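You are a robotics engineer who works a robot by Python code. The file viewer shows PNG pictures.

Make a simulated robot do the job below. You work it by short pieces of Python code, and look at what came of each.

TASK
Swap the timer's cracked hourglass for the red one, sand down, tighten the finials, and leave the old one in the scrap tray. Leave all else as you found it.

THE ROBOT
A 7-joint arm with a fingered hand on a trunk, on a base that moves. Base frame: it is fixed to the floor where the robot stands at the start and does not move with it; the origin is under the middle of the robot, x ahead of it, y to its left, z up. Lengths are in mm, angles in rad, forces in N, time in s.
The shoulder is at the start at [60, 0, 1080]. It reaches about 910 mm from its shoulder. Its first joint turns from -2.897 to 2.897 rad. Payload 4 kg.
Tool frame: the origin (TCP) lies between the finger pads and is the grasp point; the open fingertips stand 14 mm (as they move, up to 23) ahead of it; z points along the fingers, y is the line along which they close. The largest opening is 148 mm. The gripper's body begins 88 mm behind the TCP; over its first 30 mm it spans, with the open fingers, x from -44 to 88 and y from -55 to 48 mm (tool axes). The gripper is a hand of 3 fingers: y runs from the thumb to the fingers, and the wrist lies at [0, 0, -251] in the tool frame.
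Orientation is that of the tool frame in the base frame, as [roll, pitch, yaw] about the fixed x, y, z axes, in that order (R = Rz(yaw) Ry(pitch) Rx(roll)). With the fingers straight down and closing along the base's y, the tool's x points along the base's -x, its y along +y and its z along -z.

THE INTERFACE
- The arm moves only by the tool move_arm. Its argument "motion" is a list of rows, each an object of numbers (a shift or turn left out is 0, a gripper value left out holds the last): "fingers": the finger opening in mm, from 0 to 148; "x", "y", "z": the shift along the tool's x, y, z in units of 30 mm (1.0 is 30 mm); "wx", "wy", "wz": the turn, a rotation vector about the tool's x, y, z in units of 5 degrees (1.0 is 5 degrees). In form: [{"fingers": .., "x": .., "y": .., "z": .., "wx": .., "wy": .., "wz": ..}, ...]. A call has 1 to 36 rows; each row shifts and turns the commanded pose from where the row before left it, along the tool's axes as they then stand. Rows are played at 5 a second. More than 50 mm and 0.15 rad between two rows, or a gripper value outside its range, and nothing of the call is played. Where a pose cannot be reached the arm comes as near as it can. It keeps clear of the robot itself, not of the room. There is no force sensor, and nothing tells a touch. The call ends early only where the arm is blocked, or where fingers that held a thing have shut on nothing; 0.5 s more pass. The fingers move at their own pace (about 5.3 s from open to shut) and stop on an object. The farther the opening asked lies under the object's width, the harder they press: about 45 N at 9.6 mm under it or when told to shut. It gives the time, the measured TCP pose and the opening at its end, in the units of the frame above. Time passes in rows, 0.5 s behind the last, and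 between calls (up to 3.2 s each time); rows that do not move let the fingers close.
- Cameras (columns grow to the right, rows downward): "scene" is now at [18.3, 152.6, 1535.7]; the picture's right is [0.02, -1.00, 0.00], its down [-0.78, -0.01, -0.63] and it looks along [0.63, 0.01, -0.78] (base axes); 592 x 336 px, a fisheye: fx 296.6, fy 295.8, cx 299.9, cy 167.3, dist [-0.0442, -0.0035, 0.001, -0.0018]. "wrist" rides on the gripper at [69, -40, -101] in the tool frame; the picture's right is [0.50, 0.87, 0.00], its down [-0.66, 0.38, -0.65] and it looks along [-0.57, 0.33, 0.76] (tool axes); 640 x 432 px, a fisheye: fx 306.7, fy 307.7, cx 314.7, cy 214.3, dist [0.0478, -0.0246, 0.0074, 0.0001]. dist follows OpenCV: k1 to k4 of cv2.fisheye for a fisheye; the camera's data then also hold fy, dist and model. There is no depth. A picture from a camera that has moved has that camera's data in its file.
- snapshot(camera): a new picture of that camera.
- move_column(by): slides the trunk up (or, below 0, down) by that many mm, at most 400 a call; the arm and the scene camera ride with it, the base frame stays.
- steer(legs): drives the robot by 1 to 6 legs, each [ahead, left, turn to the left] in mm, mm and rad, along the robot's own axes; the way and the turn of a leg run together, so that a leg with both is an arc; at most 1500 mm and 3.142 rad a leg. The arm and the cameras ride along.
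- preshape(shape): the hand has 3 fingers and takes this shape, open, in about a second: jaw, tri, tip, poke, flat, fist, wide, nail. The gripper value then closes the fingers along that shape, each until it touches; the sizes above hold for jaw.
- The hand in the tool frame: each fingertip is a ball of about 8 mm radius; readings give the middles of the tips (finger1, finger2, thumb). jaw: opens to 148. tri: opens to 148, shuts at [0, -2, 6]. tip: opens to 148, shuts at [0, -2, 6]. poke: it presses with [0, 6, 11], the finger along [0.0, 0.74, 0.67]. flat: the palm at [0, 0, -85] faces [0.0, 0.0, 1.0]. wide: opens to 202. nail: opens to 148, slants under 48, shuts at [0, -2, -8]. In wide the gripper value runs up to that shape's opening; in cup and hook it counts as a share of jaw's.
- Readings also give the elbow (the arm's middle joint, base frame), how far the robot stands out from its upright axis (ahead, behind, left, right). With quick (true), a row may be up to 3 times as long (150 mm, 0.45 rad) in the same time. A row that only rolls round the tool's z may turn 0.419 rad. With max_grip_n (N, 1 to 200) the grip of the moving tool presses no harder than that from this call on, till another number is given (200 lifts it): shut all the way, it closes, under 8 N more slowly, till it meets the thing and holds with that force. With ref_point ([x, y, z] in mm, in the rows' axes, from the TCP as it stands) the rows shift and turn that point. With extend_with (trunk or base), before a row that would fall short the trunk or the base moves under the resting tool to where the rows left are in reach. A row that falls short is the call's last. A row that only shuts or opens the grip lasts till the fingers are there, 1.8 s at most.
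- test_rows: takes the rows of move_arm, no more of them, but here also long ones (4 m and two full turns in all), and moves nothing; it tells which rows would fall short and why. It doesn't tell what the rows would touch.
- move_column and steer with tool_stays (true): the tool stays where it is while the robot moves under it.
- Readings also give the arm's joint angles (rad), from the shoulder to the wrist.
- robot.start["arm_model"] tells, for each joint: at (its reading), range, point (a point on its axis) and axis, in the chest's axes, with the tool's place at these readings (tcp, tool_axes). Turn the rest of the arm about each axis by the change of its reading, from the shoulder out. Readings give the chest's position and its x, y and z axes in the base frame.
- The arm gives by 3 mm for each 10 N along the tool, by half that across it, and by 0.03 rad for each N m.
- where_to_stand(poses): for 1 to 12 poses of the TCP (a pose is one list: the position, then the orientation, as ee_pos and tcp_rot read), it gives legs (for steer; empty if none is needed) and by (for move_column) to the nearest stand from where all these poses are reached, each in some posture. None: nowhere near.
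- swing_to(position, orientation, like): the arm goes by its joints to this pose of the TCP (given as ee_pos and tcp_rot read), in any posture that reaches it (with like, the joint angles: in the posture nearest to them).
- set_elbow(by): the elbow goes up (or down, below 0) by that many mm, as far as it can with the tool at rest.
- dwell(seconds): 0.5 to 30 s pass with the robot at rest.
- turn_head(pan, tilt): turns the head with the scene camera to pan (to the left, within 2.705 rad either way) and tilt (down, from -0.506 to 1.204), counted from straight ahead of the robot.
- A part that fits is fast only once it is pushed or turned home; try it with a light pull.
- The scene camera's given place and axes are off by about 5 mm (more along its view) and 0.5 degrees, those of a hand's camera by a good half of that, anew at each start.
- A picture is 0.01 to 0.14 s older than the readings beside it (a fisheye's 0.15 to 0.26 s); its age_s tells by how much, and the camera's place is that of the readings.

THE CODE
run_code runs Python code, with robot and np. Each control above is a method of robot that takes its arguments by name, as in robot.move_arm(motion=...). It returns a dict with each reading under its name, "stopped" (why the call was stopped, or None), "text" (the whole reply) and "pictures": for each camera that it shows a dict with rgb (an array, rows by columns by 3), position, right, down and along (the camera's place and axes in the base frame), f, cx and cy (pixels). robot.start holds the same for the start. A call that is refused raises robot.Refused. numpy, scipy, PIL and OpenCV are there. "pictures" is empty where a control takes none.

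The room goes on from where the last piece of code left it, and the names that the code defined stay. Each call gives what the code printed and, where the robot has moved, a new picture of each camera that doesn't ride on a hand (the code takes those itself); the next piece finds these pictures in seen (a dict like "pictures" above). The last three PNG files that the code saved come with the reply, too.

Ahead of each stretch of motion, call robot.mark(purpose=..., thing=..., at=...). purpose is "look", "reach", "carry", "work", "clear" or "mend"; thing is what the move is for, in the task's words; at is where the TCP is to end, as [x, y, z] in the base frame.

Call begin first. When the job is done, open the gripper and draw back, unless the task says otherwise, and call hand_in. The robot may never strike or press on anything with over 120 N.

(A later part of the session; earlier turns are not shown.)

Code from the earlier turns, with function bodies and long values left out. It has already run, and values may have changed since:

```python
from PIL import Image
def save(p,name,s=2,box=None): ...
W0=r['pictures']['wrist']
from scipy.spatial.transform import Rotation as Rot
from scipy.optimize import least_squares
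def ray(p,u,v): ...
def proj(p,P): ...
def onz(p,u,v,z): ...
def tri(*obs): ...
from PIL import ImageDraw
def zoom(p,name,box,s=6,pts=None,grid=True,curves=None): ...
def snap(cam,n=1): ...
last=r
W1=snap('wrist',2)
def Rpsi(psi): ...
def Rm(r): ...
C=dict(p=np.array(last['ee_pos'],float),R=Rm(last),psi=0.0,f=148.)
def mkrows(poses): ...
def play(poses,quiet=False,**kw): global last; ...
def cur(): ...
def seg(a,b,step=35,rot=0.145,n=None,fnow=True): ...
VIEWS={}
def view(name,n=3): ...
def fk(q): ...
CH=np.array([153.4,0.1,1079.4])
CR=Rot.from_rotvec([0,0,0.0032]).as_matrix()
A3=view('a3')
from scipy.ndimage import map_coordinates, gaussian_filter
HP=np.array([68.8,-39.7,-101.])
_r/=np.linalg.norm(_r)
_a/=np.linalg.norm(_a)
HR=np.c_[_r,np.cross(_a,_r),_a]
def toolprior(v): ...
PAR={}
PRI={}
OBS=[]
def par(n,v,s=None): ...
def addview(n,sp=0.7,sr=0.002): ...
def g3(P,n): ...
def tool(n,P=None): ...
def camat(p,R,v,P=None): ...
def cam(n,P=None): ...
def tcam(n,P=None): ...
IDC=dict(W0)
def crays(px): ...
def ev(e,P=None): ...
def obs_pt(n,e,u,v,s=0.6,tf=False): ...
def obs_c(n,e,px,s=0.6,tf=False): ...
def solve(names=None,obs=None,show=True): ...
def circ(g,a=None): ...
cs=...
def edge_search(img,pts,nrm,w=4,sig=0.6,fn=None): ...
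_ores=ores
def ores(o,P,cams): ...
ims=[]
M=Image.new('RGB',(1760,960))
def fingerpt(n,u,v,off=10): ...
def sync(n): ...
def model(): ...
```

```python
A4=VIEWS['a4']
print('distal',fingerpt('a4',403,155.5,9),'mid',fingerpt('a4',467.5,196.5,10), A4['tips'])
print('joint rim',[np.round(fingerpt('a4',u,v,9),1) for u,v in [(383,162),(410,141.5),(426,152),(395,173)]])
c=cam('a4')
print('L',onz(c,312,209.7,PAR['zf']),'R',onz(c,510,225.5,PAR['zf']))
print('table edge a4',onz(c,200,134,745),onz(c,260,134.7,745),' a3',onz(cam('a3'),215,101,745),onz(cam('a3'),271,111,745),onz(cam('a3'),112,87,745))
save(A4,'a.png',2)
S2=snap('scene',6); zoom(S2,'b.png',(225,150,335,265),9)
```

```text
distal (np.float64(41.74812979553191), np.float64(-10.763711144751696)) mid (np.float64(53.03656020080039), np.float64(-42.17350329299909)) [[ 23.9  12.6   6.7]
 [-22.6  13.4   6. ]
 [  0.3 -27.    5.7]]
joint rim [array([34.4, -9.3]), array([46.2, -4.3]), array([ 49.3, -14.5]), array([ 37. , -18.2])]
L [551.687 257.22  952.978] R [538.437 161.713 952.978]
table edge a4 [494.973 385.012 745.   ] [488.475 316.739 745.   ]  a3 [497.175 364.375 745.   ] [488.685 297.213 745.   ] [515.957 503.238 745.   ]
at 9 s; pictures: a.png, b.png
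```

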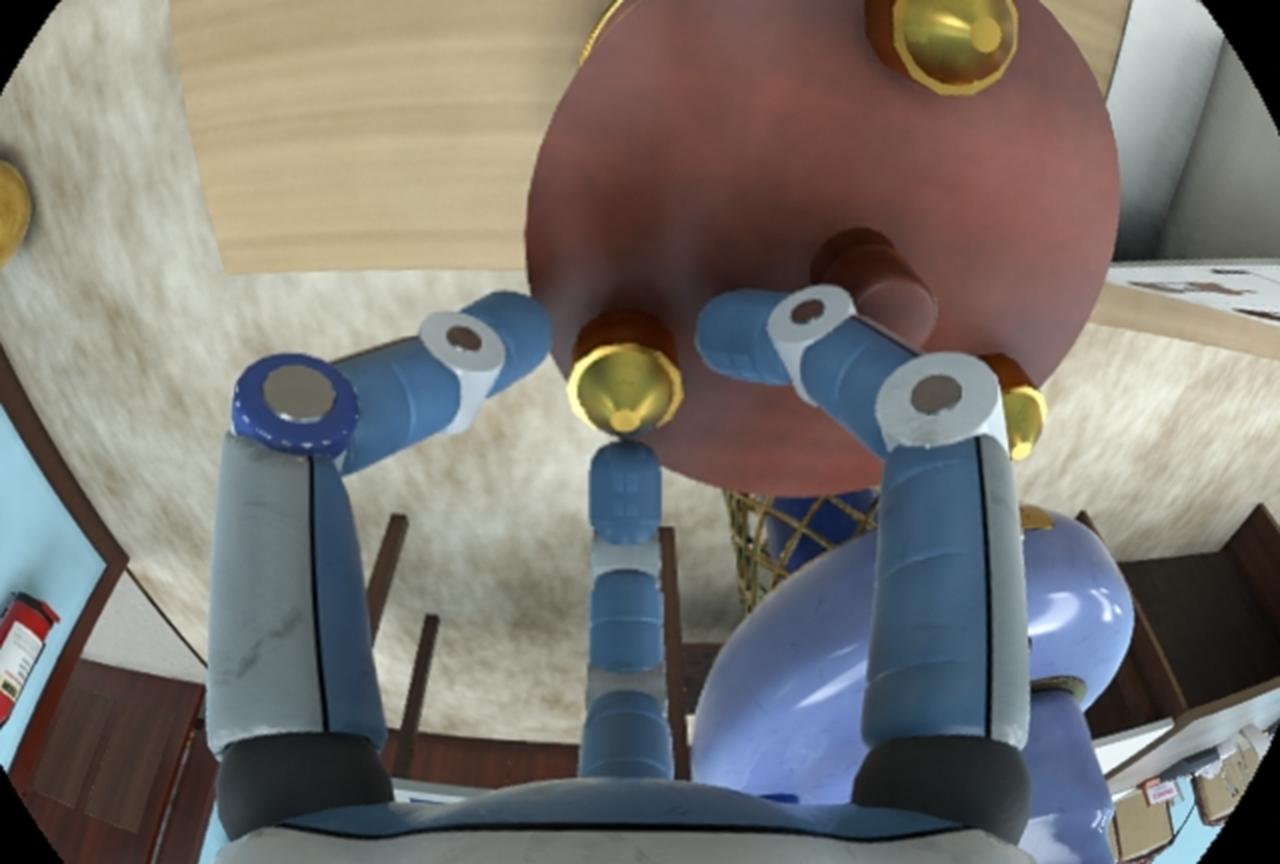

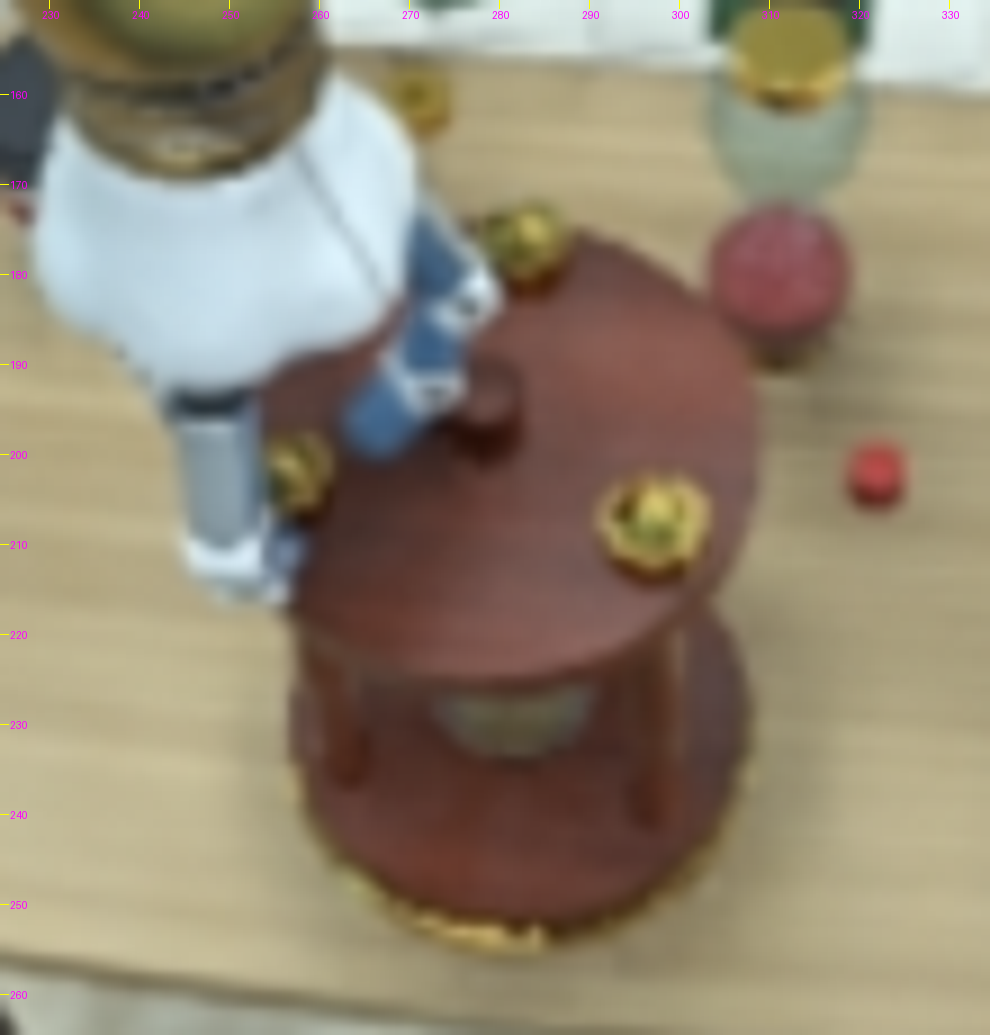

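```python
V=view('a4b'); print(V['position'],A4['position'],V['right'],A4['right']); addview('a4b')
zoom(cam('a4b'),'a.png',(190,0,570,330),4,curves=model(),pts=[ev('Lx,Ly,zf')])
print(last['text'])
for n in ('a3','a4'):
    v=VIEWS[n]; Rc=np.c_[v['right'],v['down'],v['along']]@HR.T; pp,RR=fk(v['q'])
    print([Rot.from_matrix(R@v['cR'].T).as_rotvec() for R in (Rc,v['mR'],CR@RR)], v['position']-Rc@HP,v['mp'],CH+CR@pp)
```

```text
[ 628.7  254.8 1048.6] [ 628.7  254.8 1048.6] [-0.033 -1.     0.003] [-0.033 -1.     0.003]
clock: 9.5
ee_pos: [551.5, 257.5, 947.5]
tcp_rot: [-3.141, -0.009, -0.556]
width: 37.5
shape: jaw
fingertips: [[23.9, 12.6, 6.7], [-22.6, 13.4, 6.0], [0.3, -27.0, 5.7]]
joint angles: [-0.431, 0.379, 0.265, 1.913, -0.138, 0.862, 2.897]
elbow: [352.7, 73.9, 1379.7]
joints allow a turn about the tool's z of: [0.175, -6.283]
trunk travel left (down, up): [-515.0, 75.0]
robot x, y, heading: [154.2, 2.3, 0.001]
stands out: [508.0, 289.0, 331.0, 262.0]
chest position: [152.4, 0.5, 1079.5]
chest axes: [[1.0, 0.0033, 0.0002], [-0.0033, 1.0, -0.0002], [-0.0002, 0.0002, 1.0]]
head pan, tilt: [0.019, 0.888]
[array([ 0.001,  0.003, -0.003]), array([-0.001,  0.005, -0.002]), array([ 0.001,  0.005, -0.002])] [547.157 255.138 982.331] [548.9 253.8 983.2] [550.208 254.084 983.399]
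[array([-0.003, -0.008,  0.002]), array([-0.004, -0.008,  0.002]), array([-0.003, -0.008,  0.003])] [550.146 257.124 946.932] [551.5 257.5 947.5] [552.216 257.554 946.66 ]
at 9 s; pictures: a.png
```

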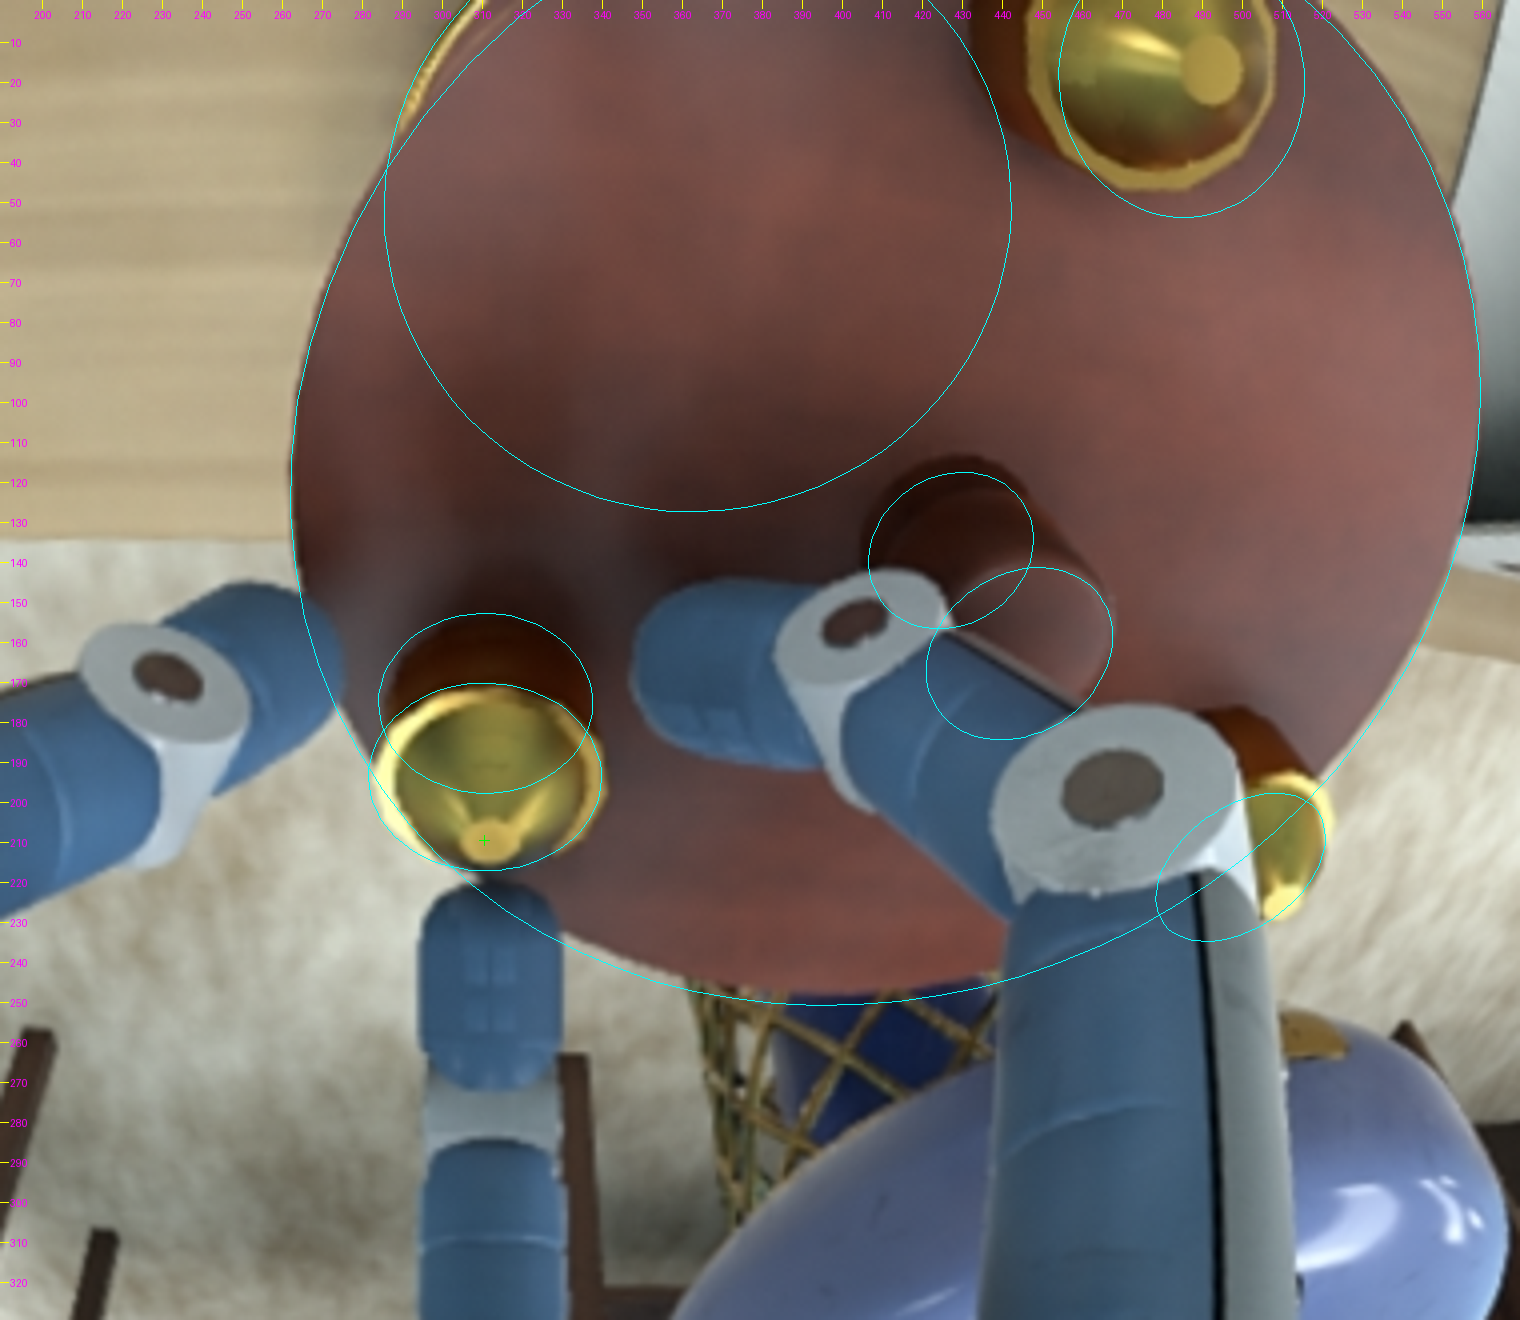

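```python
print([ (n,VIEWS[n]['age_s']) for n in VIEWS])
b=onz(S2,283,176.3,945);rr=onz(S2,297,207,945);print(b,rr,np.arctan2(*(b-rr)[1::-1]),np.linalg.norm(b-rr))
print('model',np.arctan2(PAR['By']-PAR['Ry'],PAR['Bx']-PAR['Rx']))
e1=onz(S2,225,255.6,745);e2=onz(S2,280,261.8,745);print(e1,e2,(e1[0]-e2[0])/(e1[1]-e2[1]))
e1=onz(W1,364,206,745);e2=onz(W1,170,92,745);print(e1,e2,(e1[0]-e2[0])/(e1[1]-e2[1]))
n='a4b'
obs_pt(n,'Lx,Ly,zf',312,209.7); obs_pt(n,'Bx,By,zf',492.5,17); obs_pt(n,'Rx,Ry,zf',510,225.3,1)
obs_c(n,'Lx,Ly,zs,rf',[(283.3,193),(341,196),(313,171.5),(292,179),(333,179.5)])
obs_c(n,'Bx,By,zs,rf',[(446.3,12),(508.2,15),(477,47),(455,36),(500,37.5)])
obs_c(n,'Px,Py,zt,rp',[(262.8,118),(398,247.3),(345,236.5),(435,243),(559.3,95),(535,177),(540,22)])
obs_c(n,'Px,Py,z0,r0',[(289.5,27),(301,4)])
for n in ('a1','a2','a3'):
    PRI[n+'.r2']=(0.03,0.02)
    for i in range(3): PRI[n+'.p%d'%i]=(0,2.5 if n=='a1' else 1.5)
sd=solve()
for n in ('a1','a2','a3','a4b'):
    p,R=tool(n); print(n,p,g3(PAR,n+'.p'),g3(PAR,n+'.r'),'z',R[:,2])
```

```text
[('a1', 0.205), ('a2', 0.23), ('a3', 0.206), ('w0', 0.21), ('a4', 0.234), ('a4b', 0.234)]
[619.736 205.175 945.   ] [530.235 167.531 945.   ] 0.39813744080044217 97.09518596583673
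model 0.3499642966234232
[476.369 377.071 745.   ] [466.878 215.478 745.   ] 0.05873357261100413
[495.28  504.343 745.   ] [457.051 123.025 745.   ] 0.10025379835606502
cost 82.7 hp0=1.16(0.29) hr0=-1.75(2.21) hp1=0.71(0.33) hr1=0.80(2.04) hp2=0.24(0.48) hr2=2.38(1.59) Lx=550.76(0.83) Ly=257.60(0.63) Rx=537.97(0.99) Ry=160.53(1.22) Bx=628.05(0.69) By=197.66(0.95) zs=942.02(1.35) zf=951.71(1.28) zt=927.02(1.47) rf=12.46(0.13) Kx=572.56(0.76) Ky=205.27(0.97) zk=949.63(1.45) rk=9.86(0.21) Px=572.56(0.75) Py=205.19(0.88) rp=73.02(0.69) zb=916.00(100.00) z0=746.69(4.05) r0=77.24(0.83) rt=8.56(0.15) P_w0_0=82.02(0.30) P_w0_1=81.81(0.27) P_w0_2=81.78(0.25) P_a1_0=63.28(0.23) P_a1_1=63.71(0.26) P_a1_2=62.90(0.23) P_a2_0=42.83(0.29) P_a2_1=42.45(0.25) P_a2_2=42.93(0.25) P_a3_0=32.27(0.30) P_a3_1=31.86(0.38) P_a3_2=32.20(0.22)
a1 [ 470.996  268.461 1049.275] [-1.381 -0.877 -1.77 ] [ 0.    -0.002  0.029] z [-0.005 -0.004 -1.   ]
a2 [ 533.33  261.19 1014.16] [-0.873 -0.819  0.123] [ 0.001 -0.     0.039] z [-0.005  0.001 -1.   ]
a3 [548.305 253.584 982.51 ] [-0.418 -0.713 -0.497] [ 0.    -0.     0.051] z [-0.004  0.    -1.   ]
a4b [551.674 257.773 947.25 ] [0.391 0.407 0.214] [ 0.001  0.002 -0.   ] z [ 0.007 -0.002 -1.   ]
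at 9 s; pictures: none, as the robot has not moved
```

```python
def sync(n,gp=1.0,gr=0.5):
    p,R=tool(n); e=Rot.from_matrix(R@C['R'].T).as_rotvec(); print('sync',p-C['p'],e); C['p']=C['p']+gp*(p-C['p']); C['R']=Rot.from_rotvec(gr*e).as_matrix()@C['R']
sync('a4b',1,0.6)
robot.mark(purpose='work',thing='left finial',at=[551,258,945])
r=play([[551.1,257.7,946.5,3.7,28],[551.1,257.7,945,3.7,28],[551.1,257.7,945,3.7,0],[551.1,257.7,945,3.7,0]],max_grip_n=25)
V=view('b0'); addview('b0'); print(tool('b0')[0],r['fingertips'])
zoom(cam('b0'),'a.png',(190,0,570,330),3,curves=model(),pts=[ev('Lx,Ly,zf')])
r=play([[551.1,257.7,945,3.7-a,0] for a in (0.1,0.25,0.4,0.4)])
V=view('b1'); addview('b1'); print(tool('b1')[0],r['fingertips'])
zoom(cam('b1'),'b.png',(190,0,570,330),3,curves=model(),pts=[ev('Lx,Ly,zf')])
```

```text
sync [-0.026 -0.027  1.25 ] [-0.002 -0.007  0.002]
t 10.6 cmd [551.1 257.7 945. ] psi 3.70 err [-0.6  0.2 -1.7] rot [-0.004  0.002 -0.007] w 28.8 q7 2.899 stop None
[551.341 257.486 943.83 ] [[14.0, 8.1, 2.7], [-16.0, 10.4, 3.8], [-0.3, -17.0, 3.1]]
t 11.7 cmd [551.1 257.7 945. ] psi 3.30 err [-0.4  0.5 -1.2] rot [-0.003 -0.001 -0.004] w 28.3 q7 2.531 stop None
[551.049 257.79  943.715] [[14.0, 8.1, 2.7], [-15.8, 9.4, 3.3], [0.0, -18.5, 3.4]]
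at 12 s; pictures: scene, a.png, b.png
```

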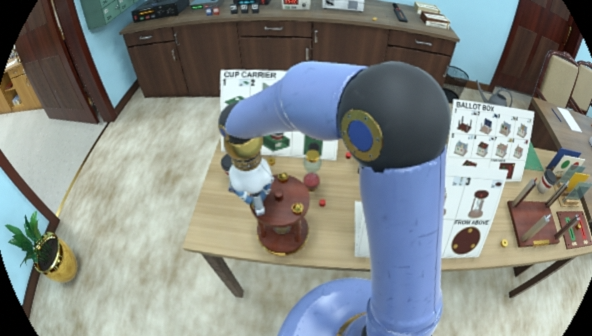

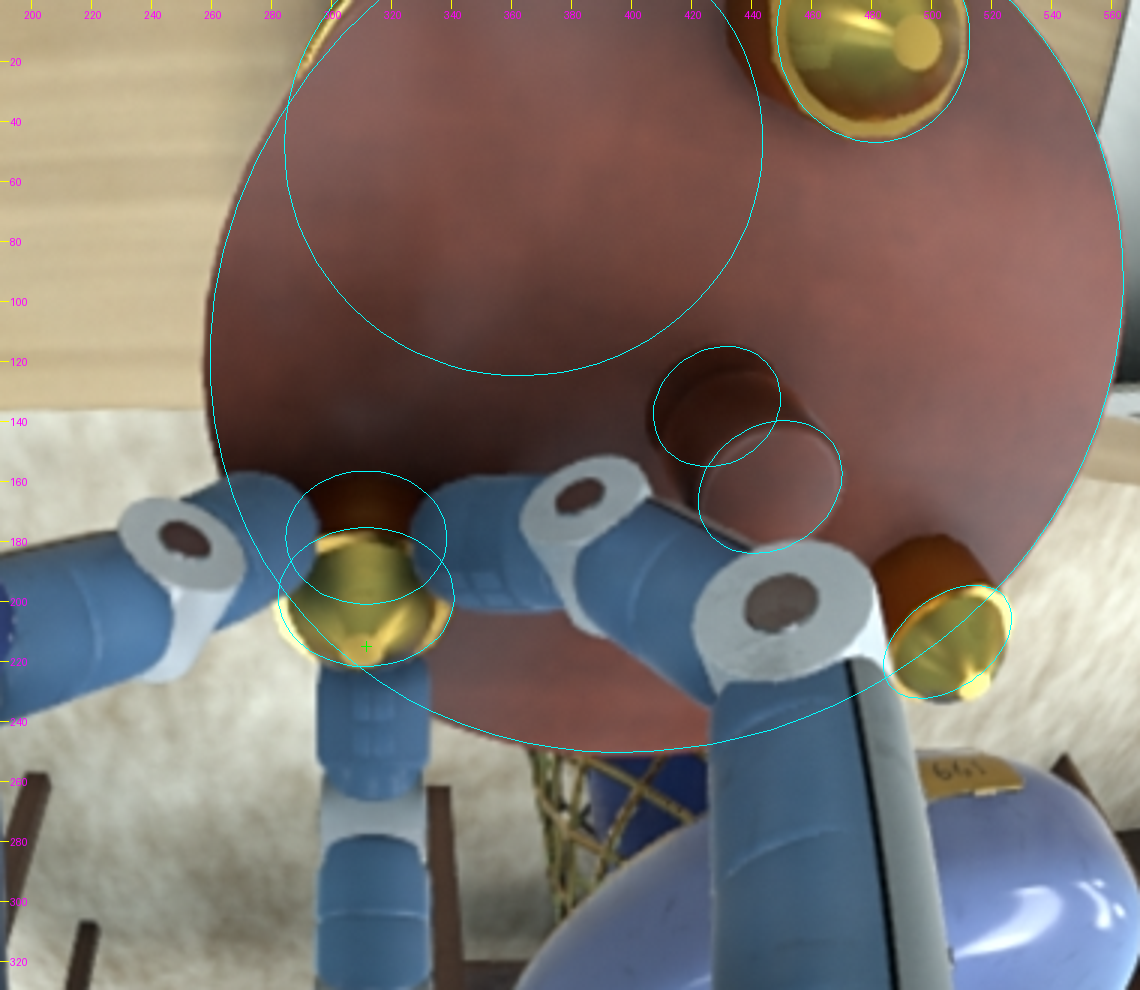

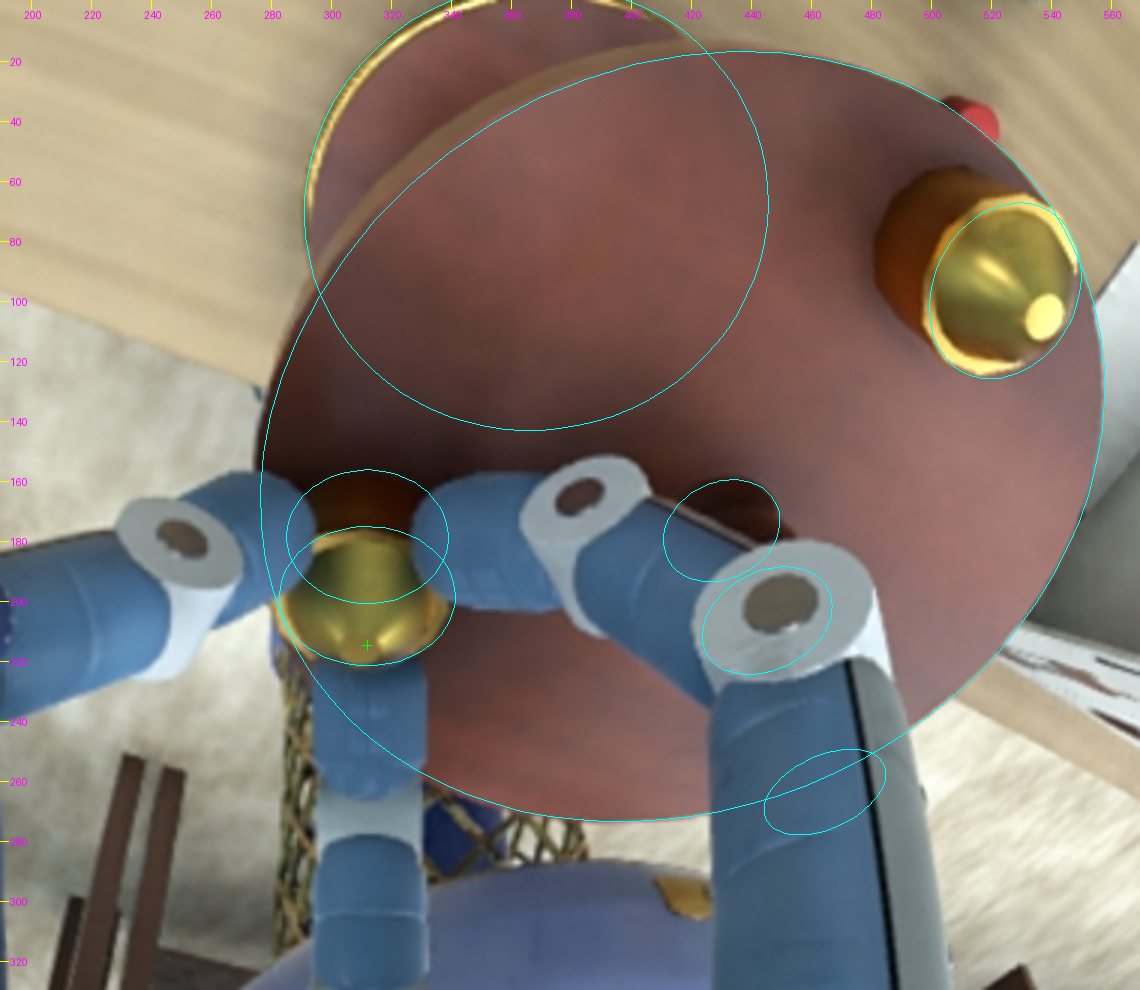

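```python
def strip(names,fn,box=(265,145,360,240),s=8,**kw):
    ims=[zoom(tcam(n),'tmp.jpg',box,s,**kw) for n in names]
    M=Image.new('RGB',(sum(i.width for i in ims),ims[0].height)); x=0
    for i in ims: M.paste(i,(x,0)); x+=i.width
    M.save(fn)
strip(['b0','b1'],'a.png',s=10)
print(last['text'])
```

```text
clock: 11.7
ee_pos: [550.7, 258.2, 943.8]
tcp_rot: [3.139, -0.001, -0.162]
width: 28.3
shape: jaw
fingertips: [[14.0, 8.1, 2.7], [-15.8, 9.4, 3.3], [0.0, -18.5, 3.4]]
joint angles: [-0.372, 0.396, 0.335, 1.908, -0.171, 0.867, 2.531]
elbow: [355.8, 71.4, 1376.7]
joints allow a turn about the tool's z of: [0.524, -6.283]
trunk travel left (down, up): [-515.0, 75.0]
robot x, y, heading: [154.2, 2.2, 0.001]
stands out: [500.0, 289.0, 330.0, 262.0]
chest position: [152.6, 0.4, 1079.5]
chest axes: [[1.0, 0.0032, 0.0], [-0.0032, 1.0, -0.0001], [0.0, 0.0001, 1.0]]
head pan, tilt: [0.019, 0.888]
at 12 s; pictures: a.png
```

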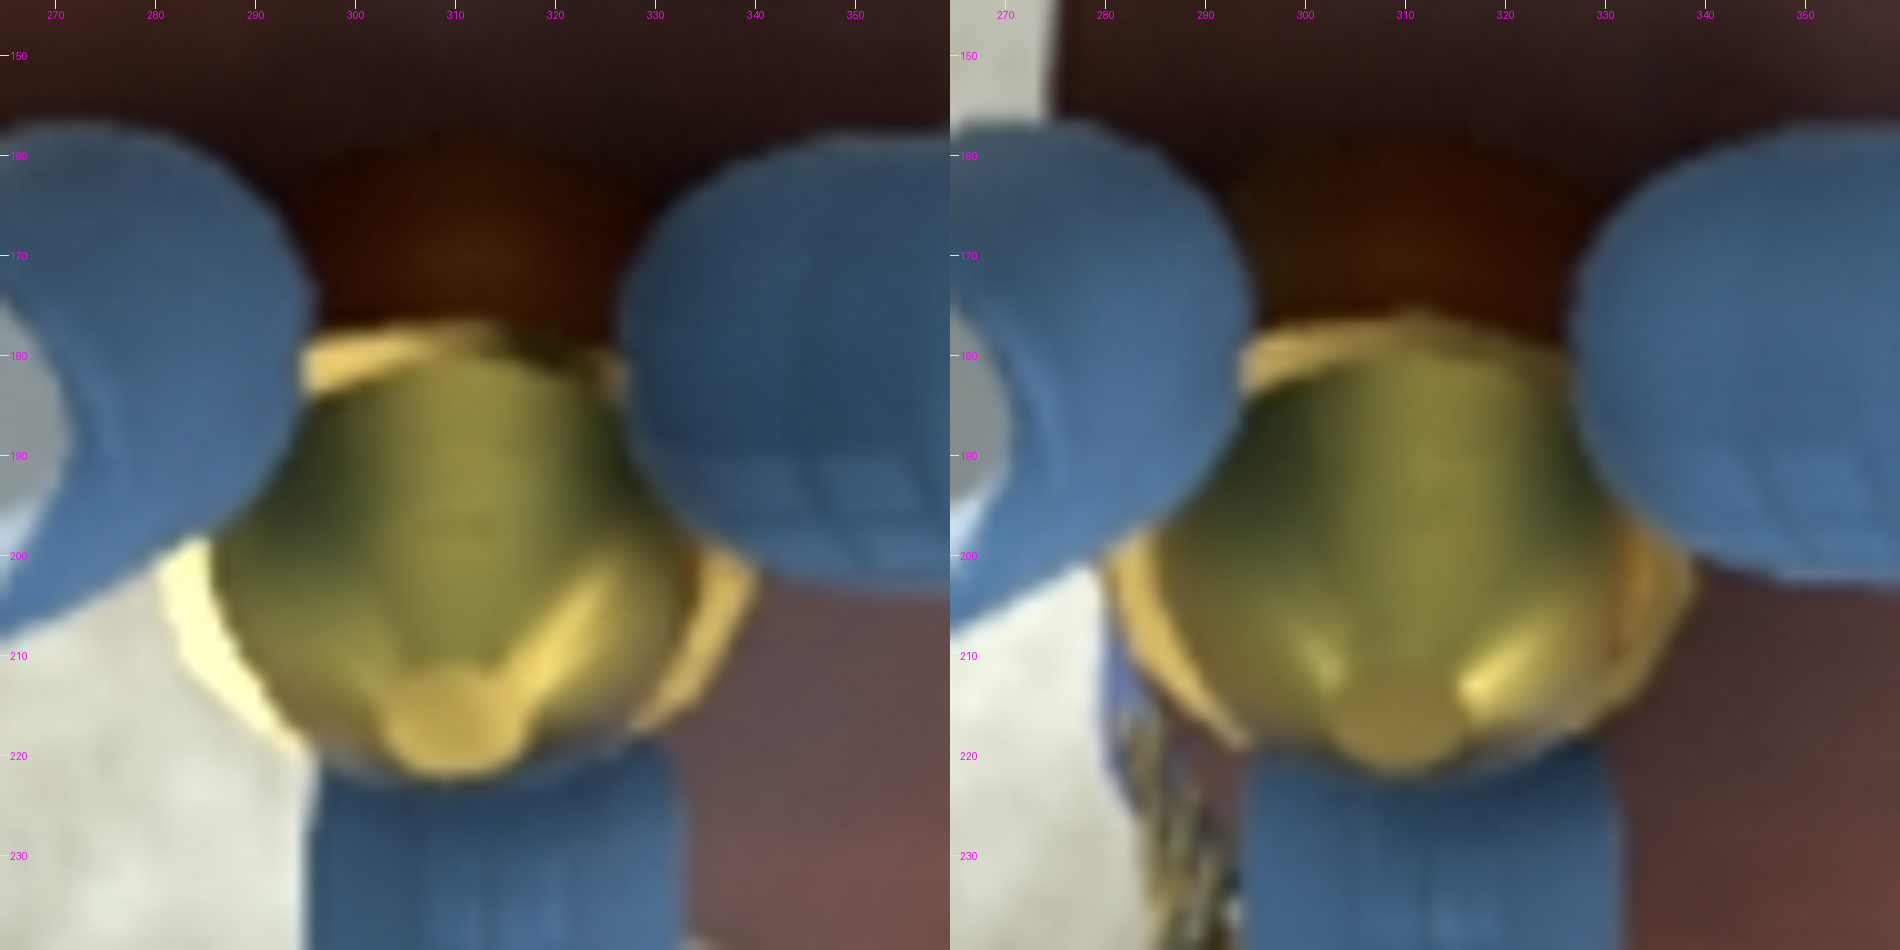

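```python
def helix(dpsi,dz,f=None,step=0.41,hold=1,start=None):
    a=cur() if start is None else np.array(start,float); n=int(np.ceil(abs(dpsi)/step)); out=[]
    for i in range(n):
        q=a.copy();q[3]+=dpsi*(i+1)/n;q[2]+=dz*(i+1)/n
        if f is not None:q[4]=f
        out.append(q)
    return out+[out[-1].copy() for i in range(hold)]
try: r=play(helix(-2.75,1.0))
except robot.Refused as e:
    print(e); r=play(helix(-2.75,1.0),quick=True)
V=view('b2'); addview('b2'); print(tool('b2')[0],r['fingertips'])
zoom(cam('b2'),'b.png',(40,0,420,330),3,curves=model(),pts=[ev('Lx,Ly,zf')])
strip(['b1','b2'],'a.png',s=8)
```

```text
t 13.6 cmd [551.1 257.7 946. ] psi 0.55 err [-1.4  0.9 -0.4] rot [ 0.001 -0.     0.   ] w 28.8 q7 0.101 stop None
[550.029 258.97  945.44 ] [[13.5, 7.9, 3.0], [-14.7, 8.5, 3.4], [0.0, -18.5, 3.4]]
at 14 s; pictures: scene, b.png, a.png
```

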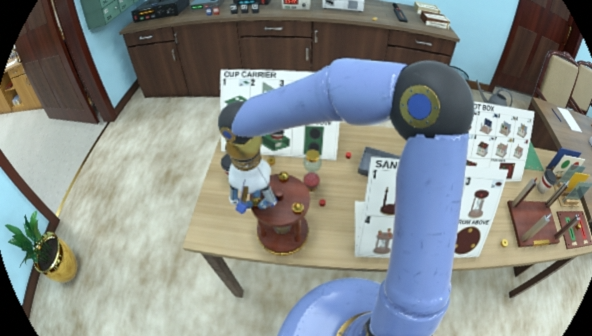

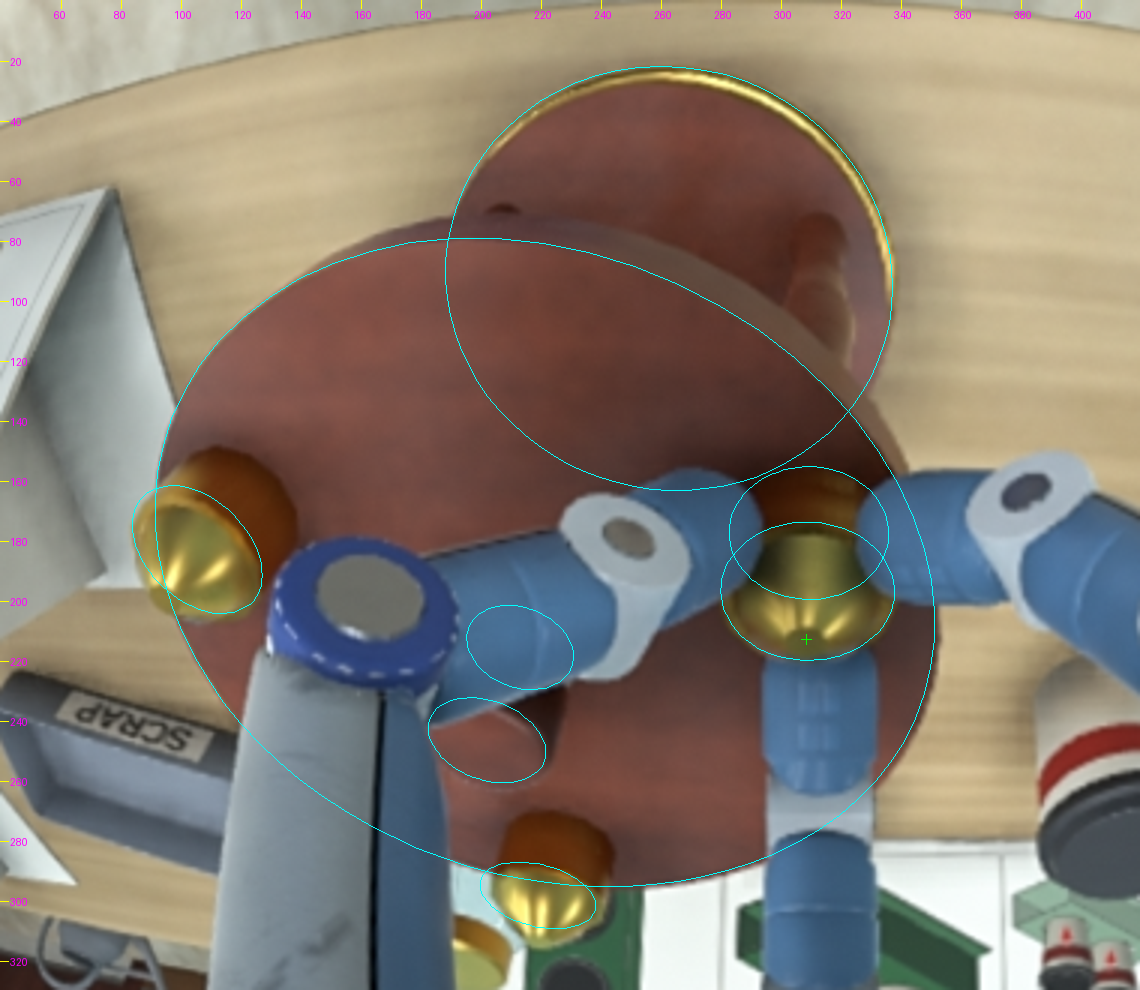

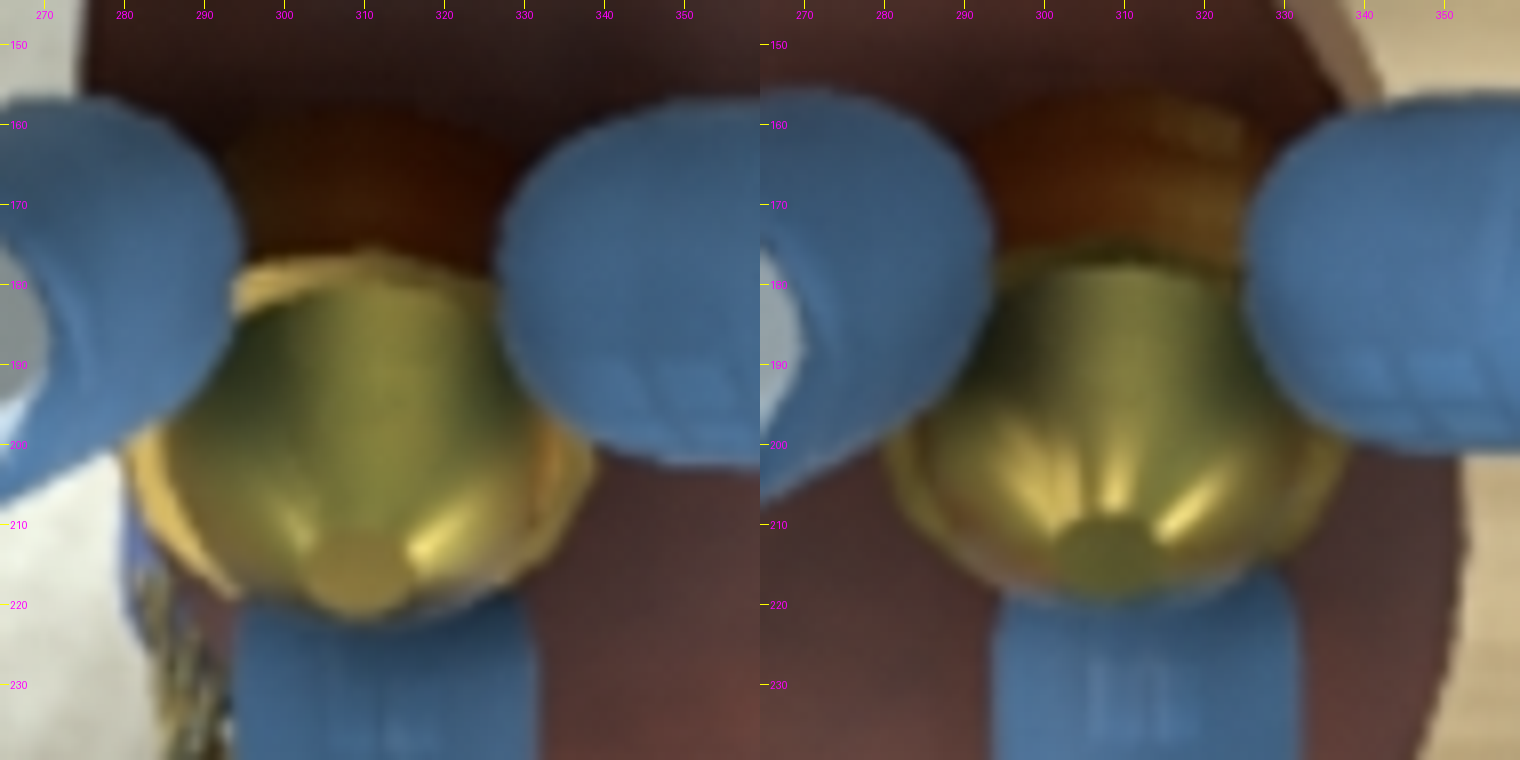

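```python
def auto_c(n,e,w=3,N=72,minst=5,keep=None,fn=None,tf=False,near=None):
    c=(tcam if tf else cam)(n); g=ev(e); a=np.linspace(0,2*np.pi,N,endpoint=False)
    if near is not None:
        a0=np.arctan2(c['position'][1]-g[1],c['position'][0]-g[0]); da=np.abs((a-a0+np.pi)%(2*np.pi)-np.pi); a=a[(da>=np.radians(near[0]))&(da<=np.radians(near[1]))]
    p0=proj(c,circ(g,a)); tg=proj(c,circ(g,a+1e-3))-p0; nr=np.c_[tg[:,1],-tg[:,0]]; nr/=np.linalg.norm(nr,axis=1)[:,None]
    nr*=np.sign(((proj(c,circ(g+[0,0,0,.5],a))-p0)*nr).sum(1))[:,None]
    ok=(p0[:,0]>w+2)&(p0[:,0]<638-w)&(p0[:,1]>w+2)&(p0[:,1]<430-w);p0=p0[ok];nr=nr[ok]
    if not len(p0): return np.zeros((0,2))
    q,st=edge_search(c['rgb'],p0,nr,w,fn=fn); ok=st>minst
    im=gaussian_filter(c['rgb'].astype(float),(.7,.7,0)); col=lambda P:np.stack([map_coordinates(im[...,k],[P[:,1],P[:,0]],order=1,mode='nearest') for k in range(3)],1)
    ci=col(q-2*nr);co=col(q+2*nr)
    if keep: ok&=keep(ci,co)
    return q[ok]
isred=lambda c:(c[:,0]>1.17*c[:,1])&(c[:,1]<1.22*c[:,2]+4)
isgold=lambda c:(c[:,1]>1.3*c[:,2])&(c[:,0]<1.45*c[:,1])&(c[:,1]>55)
def plate_pts(n,w=4,e='Px,Py,zt,rp'): return auto_c(n,e,w,90,6,lambda i,o:isred(i)&~isred(o)&(o[:,2]<1.15*o[:,0]),near=(70,180))
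def fin_pts(n,e,w=4,tf=False): return auto_c(n,e,w,48,4,lambda i,o:isgold(i)&~isgold(o)&(o[:,2]<1.1*o[:,0]),fn=lambda g:np.abs(g[:,1]-g[:,2]),tf=tf)
def showobs(n,fn,box,s=3,curves=None,pts=None):
    im=zoom(cam(n),'tmp.jpg',box,s,curves=curves,pts=pts); d=ImageDraw.Draw(im)
    for o in OBS:
        if o['n']==n:
            for u,v in np.atleast_2d(o['px']):
                x=(u+.5-box[0])*s;y=(v+.5-box[1])*s; d.ellipse([x-1.5,y-1.5,x+1.5,y+1.5],fill=(0,255,0))
    im.save(fn)
par('d2',0); par('d1',0,0.3)
for n,d in (('b0','0'),('b1','d1'),('b2','d2')):
    PRI[n+'.r2']=(0,0.015)
    obs_c(n,'Px,Py,zt,rp',plate_pts(n),1.0)
    for k in 'RB':
        q=fin_pts(n,'%sx,%sy,zs,rf'%(k,k))
        if len(q)>8 and not(n=='b2' and k=='B'): obs_c(n,'%sx,%sy,zs,rf'%(k,k),q,1.5)
obs_pt('b0','Lx,Ly,zf',310,216.7);obs_pt('b1','Lx,Ly,zf+d1',309.5,216);obs_pt('b2','Lx,Ly,zf+d2',308,213.8)
obs_pt('b0','Bx,By,zf',495,14.5);obs_pt('b1','Bx,By,zf',537.5,105)
obs_c('b2','Px,Py,z0,r0',[(262,21.5),(337.3,92),(310,39),(205,45)]); obs_c('b1','Px,Py,z0,r0',[(291,62),(303,28),(338,1.5)])
obs_c('b2','Bx,By,zt,rf',[(223,269.8),(243.5,283),(208,278)])
sd=solve()
for n in ('a4b','b0','b1','b2'):
    p,R=tool(n); print(n,p,g3(PAR,n+'.p'),g3(PAR,n+'.r'),'z',R[:,2],'finial in tool',R.T@(ev('Lx,Ly,zs')-p))
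showobs('b2','a.png',(40,0,420,330),4,model())
```

```text
cost 119.3 hp0=1.22(0.26) hr0=-1.79(1.54) hp1=0.74(0.25) hr1=0.04(1.69) hp2=0.36(0.46) hr2=2.45(1.52) Lx=550.24(0.46) Ly=257.90(0.37) Rx=537.56(0.57) Ry=160.50(0.71) Bx=627.85(0.48) By=197.93(0.60) zs=942.16(0.76) zf=951.87(0.72) zt=927.35(0.81) rf=12.49(0.08) Kx=572.15(0.48) Ky=205.47(0.67) zk=949.83(0.97) rk=9.89(0.19) Px=572.02(0.43) Py=205.53(0.52) rp=73.15(0.43) zb=916.00(100.00) z0=747.94(2.79) r0=77.18(0.54) rt=8.57(0.15) P_w0_0=81.98(0.30) P_w0_1=81.82(0.27) P_w0_2=81.75(0.25) P_a1_0=63.27(0.23) P_a1_1=63.71(0.26) P_a1_2=62.88(0.22) P_a2_0=42.83(0.28) P_a2_1=42.46(0.25) P_a2_2=42.92(0.25) P_a3_0=32.28(0.29) P_a3_1=31.88(0.38) P_a3_2=32.19(0.22) d2=1.05(0.78) d1=0.03(0.27)
a4b [551.461 258.1   947.787] [0.179 0.734 0.751] [0.001 0.003 0.   ] z [ 0.006 -0.002 -1.   ] finial in tool [-0.964  0.814  5.622]
b0 [551.197 257.287 943.35 ] [-0.144 -0.199 -0.48 ] [ 0.    -0.    -0.007] z [-0.001 -0.004 -1.   ] finial in tool [-1.137 -0.009  1.189]
b1 [551.344 257.411 943.758] [ 0.295 -0.379  0.043] [ 0.001 -0.002 -0.011] z [ 0.002 -0.003 -1.   ] finial in tool [-1.172 -0.301  1.595]
b2 [550.264 259.069 945.094] [ 0.235  0.1   -0.345] [-0.    -0.    -0.018] z [-0.001  0.    -1.   ] finial in tool [-0.61  -0.993  2.935]
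at 14 s; pictures: a.png
```

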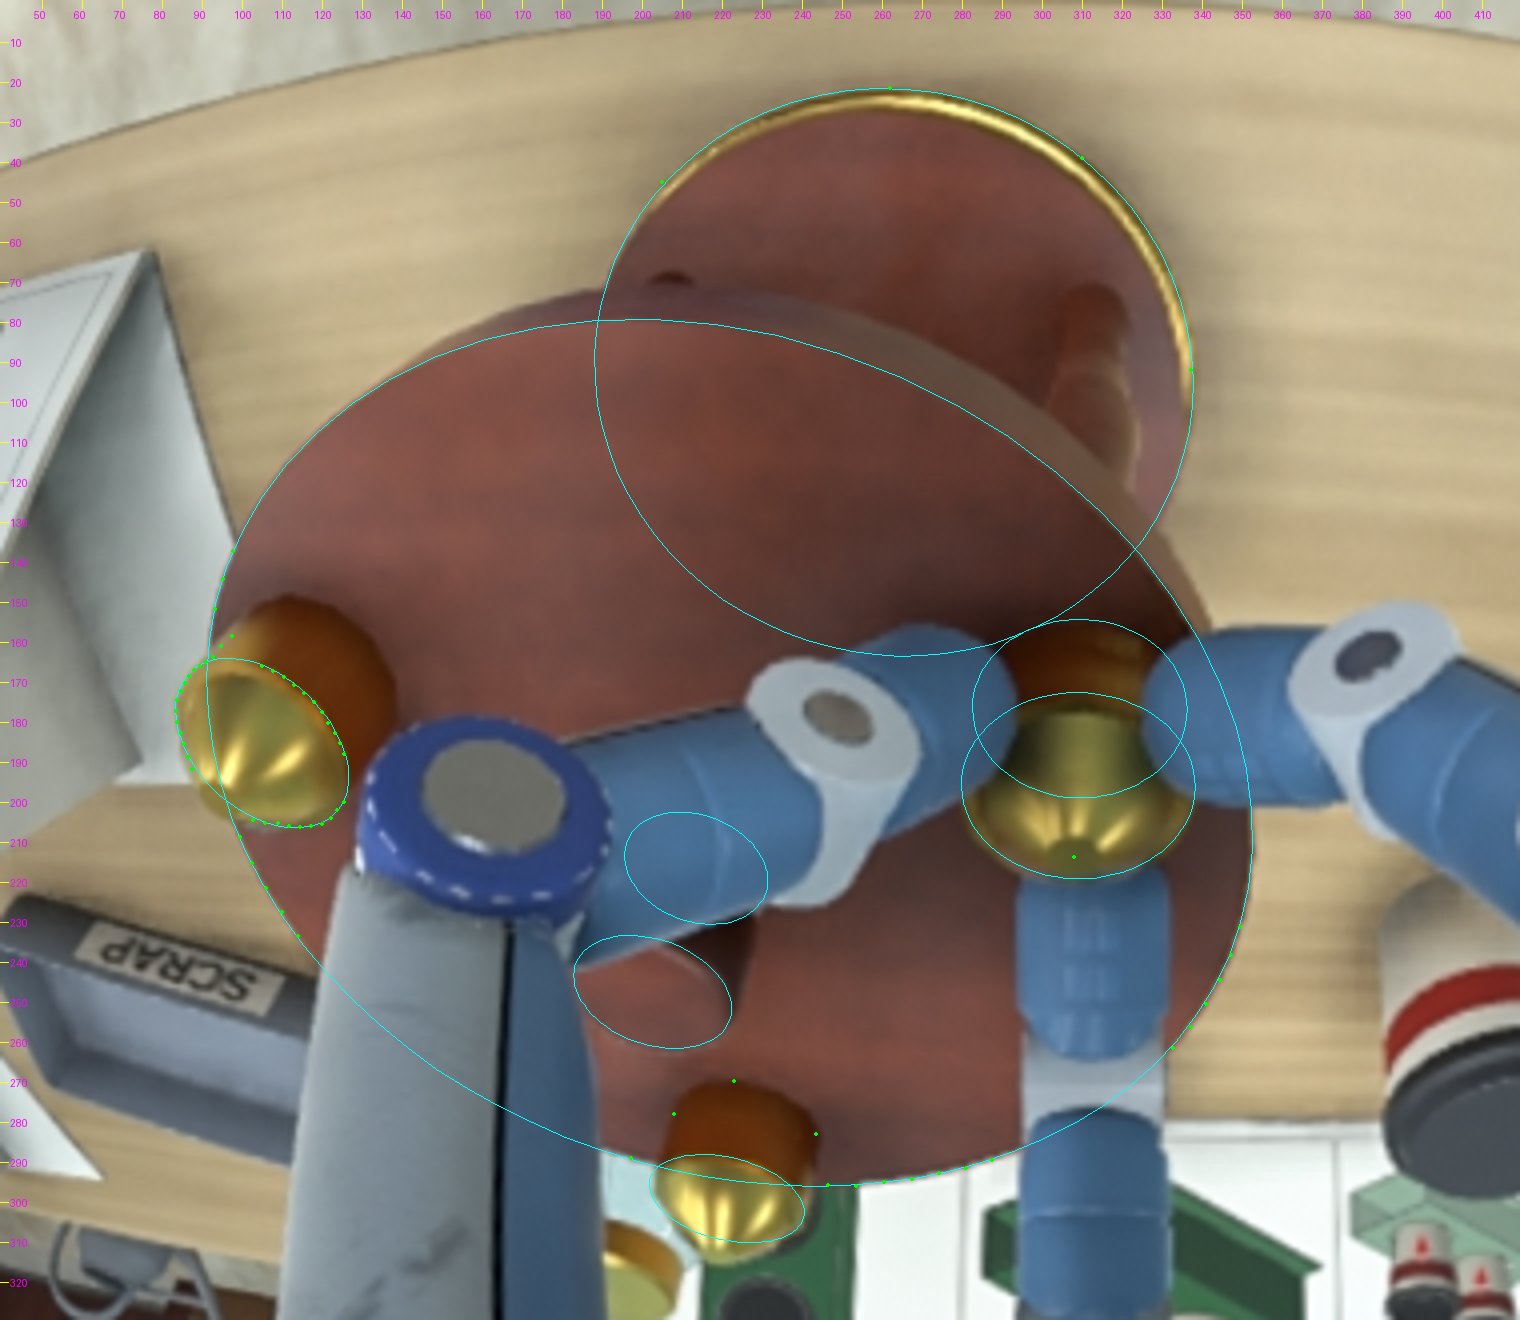

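```python
print(last['text'])
h=helix(-3.0,1.1,hold=0); e=h[-1].copy(); e[2]+=2.5
r=play(h+[e,e])
V=view('b3'); addview('b3'); print(tool('b3')[0],r['fingertips']); print(r['text'])
zoom(cam('b3'),'b.png',(190,0,570,330),3,curves=model(),pts=[ev('Lx,Ly,zf')])
strip(['b2','b3'],'a.png',s=8)
```

```text
clock: 13.6
ee_pos: [549.7, 258.6, 945.6]
tcp_rot: [3.141, 0.0, 2.592]
width: 28.8
shape: jaw
fingertips: [[13.5, 7.9, 3.0], [-14.7, 8.5, 3.4], [0.0, -18.5, 3.4]]
joint angles: [0.099, 0.559, 0.962, 1.908, -0.555, 0.969, 0.101]
elbow: [409.0, 12.5, 1354.8]
joints allow a turn about the tool's z of: [3.316, -3.491]
trunk travel left (down, up): [-515.0, 75.0]
robot x, y, heading: [154.1, 2.2, 0.001]
stands out: [460.0, 289.0, 331.0, 262.0]
chest position: [152.4, 0.7, 1078.5]
chest axes: [[1.0, 0.0032, 0.0002], [-0.0032, 1.0, -0.0003], [-0.0002, 0.0003, 1.0]]
head pan, tilt: [0.019, 0.888]
t 15.8 cmd [551.1 257.7 949.6] psi -2.45 err [ 1.6  1.1 -3.8] rot [-0.001  0.005  0.002] w 28.7 q7 -2.532 stop None
[552.698 258.149 946.362] [[13.6, 7.2, 3.2], [-16.2, 8.0, 4.1], [0.0, -18.5, 3.4]]
clock: 15.8
ee_pos: [552.7, 258.8, 945.8]
tcp_rot: [3.138, 0.003, -0.69]
width: 28.7
shape: jaw
fingertips: [[13.6, 7.2, 3.2], [-16.2, 8.0, 4.1], [0.0, -18.5, 3.4]]
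joint angles: [0.33, 1.018, 1.499, 1.899, -1.054, 1.342, -2.532]
elbow: [492.5, -59.1, 1253.9]
joints allow a turn about the tool's z of: [6.283, -0.524]
trunk travel left (down, up): [-515.0, 75.0]
robot x, y, heading: [154.2, 2.2, 0.001]
stands out: [510.0, 289.0, 331.0, 262.0]
chest position: [152.3, -0.2, 1078.7]
chest axes: [[1.0, 0.0031, -0.0004], [-0.0031, 1.0, -0.0003], [0.0004, 0.0003, 1.0]]
head pan, tilt: [0.019, 0.888]
at 16 s; pictures: scene, b.png, a.png
```

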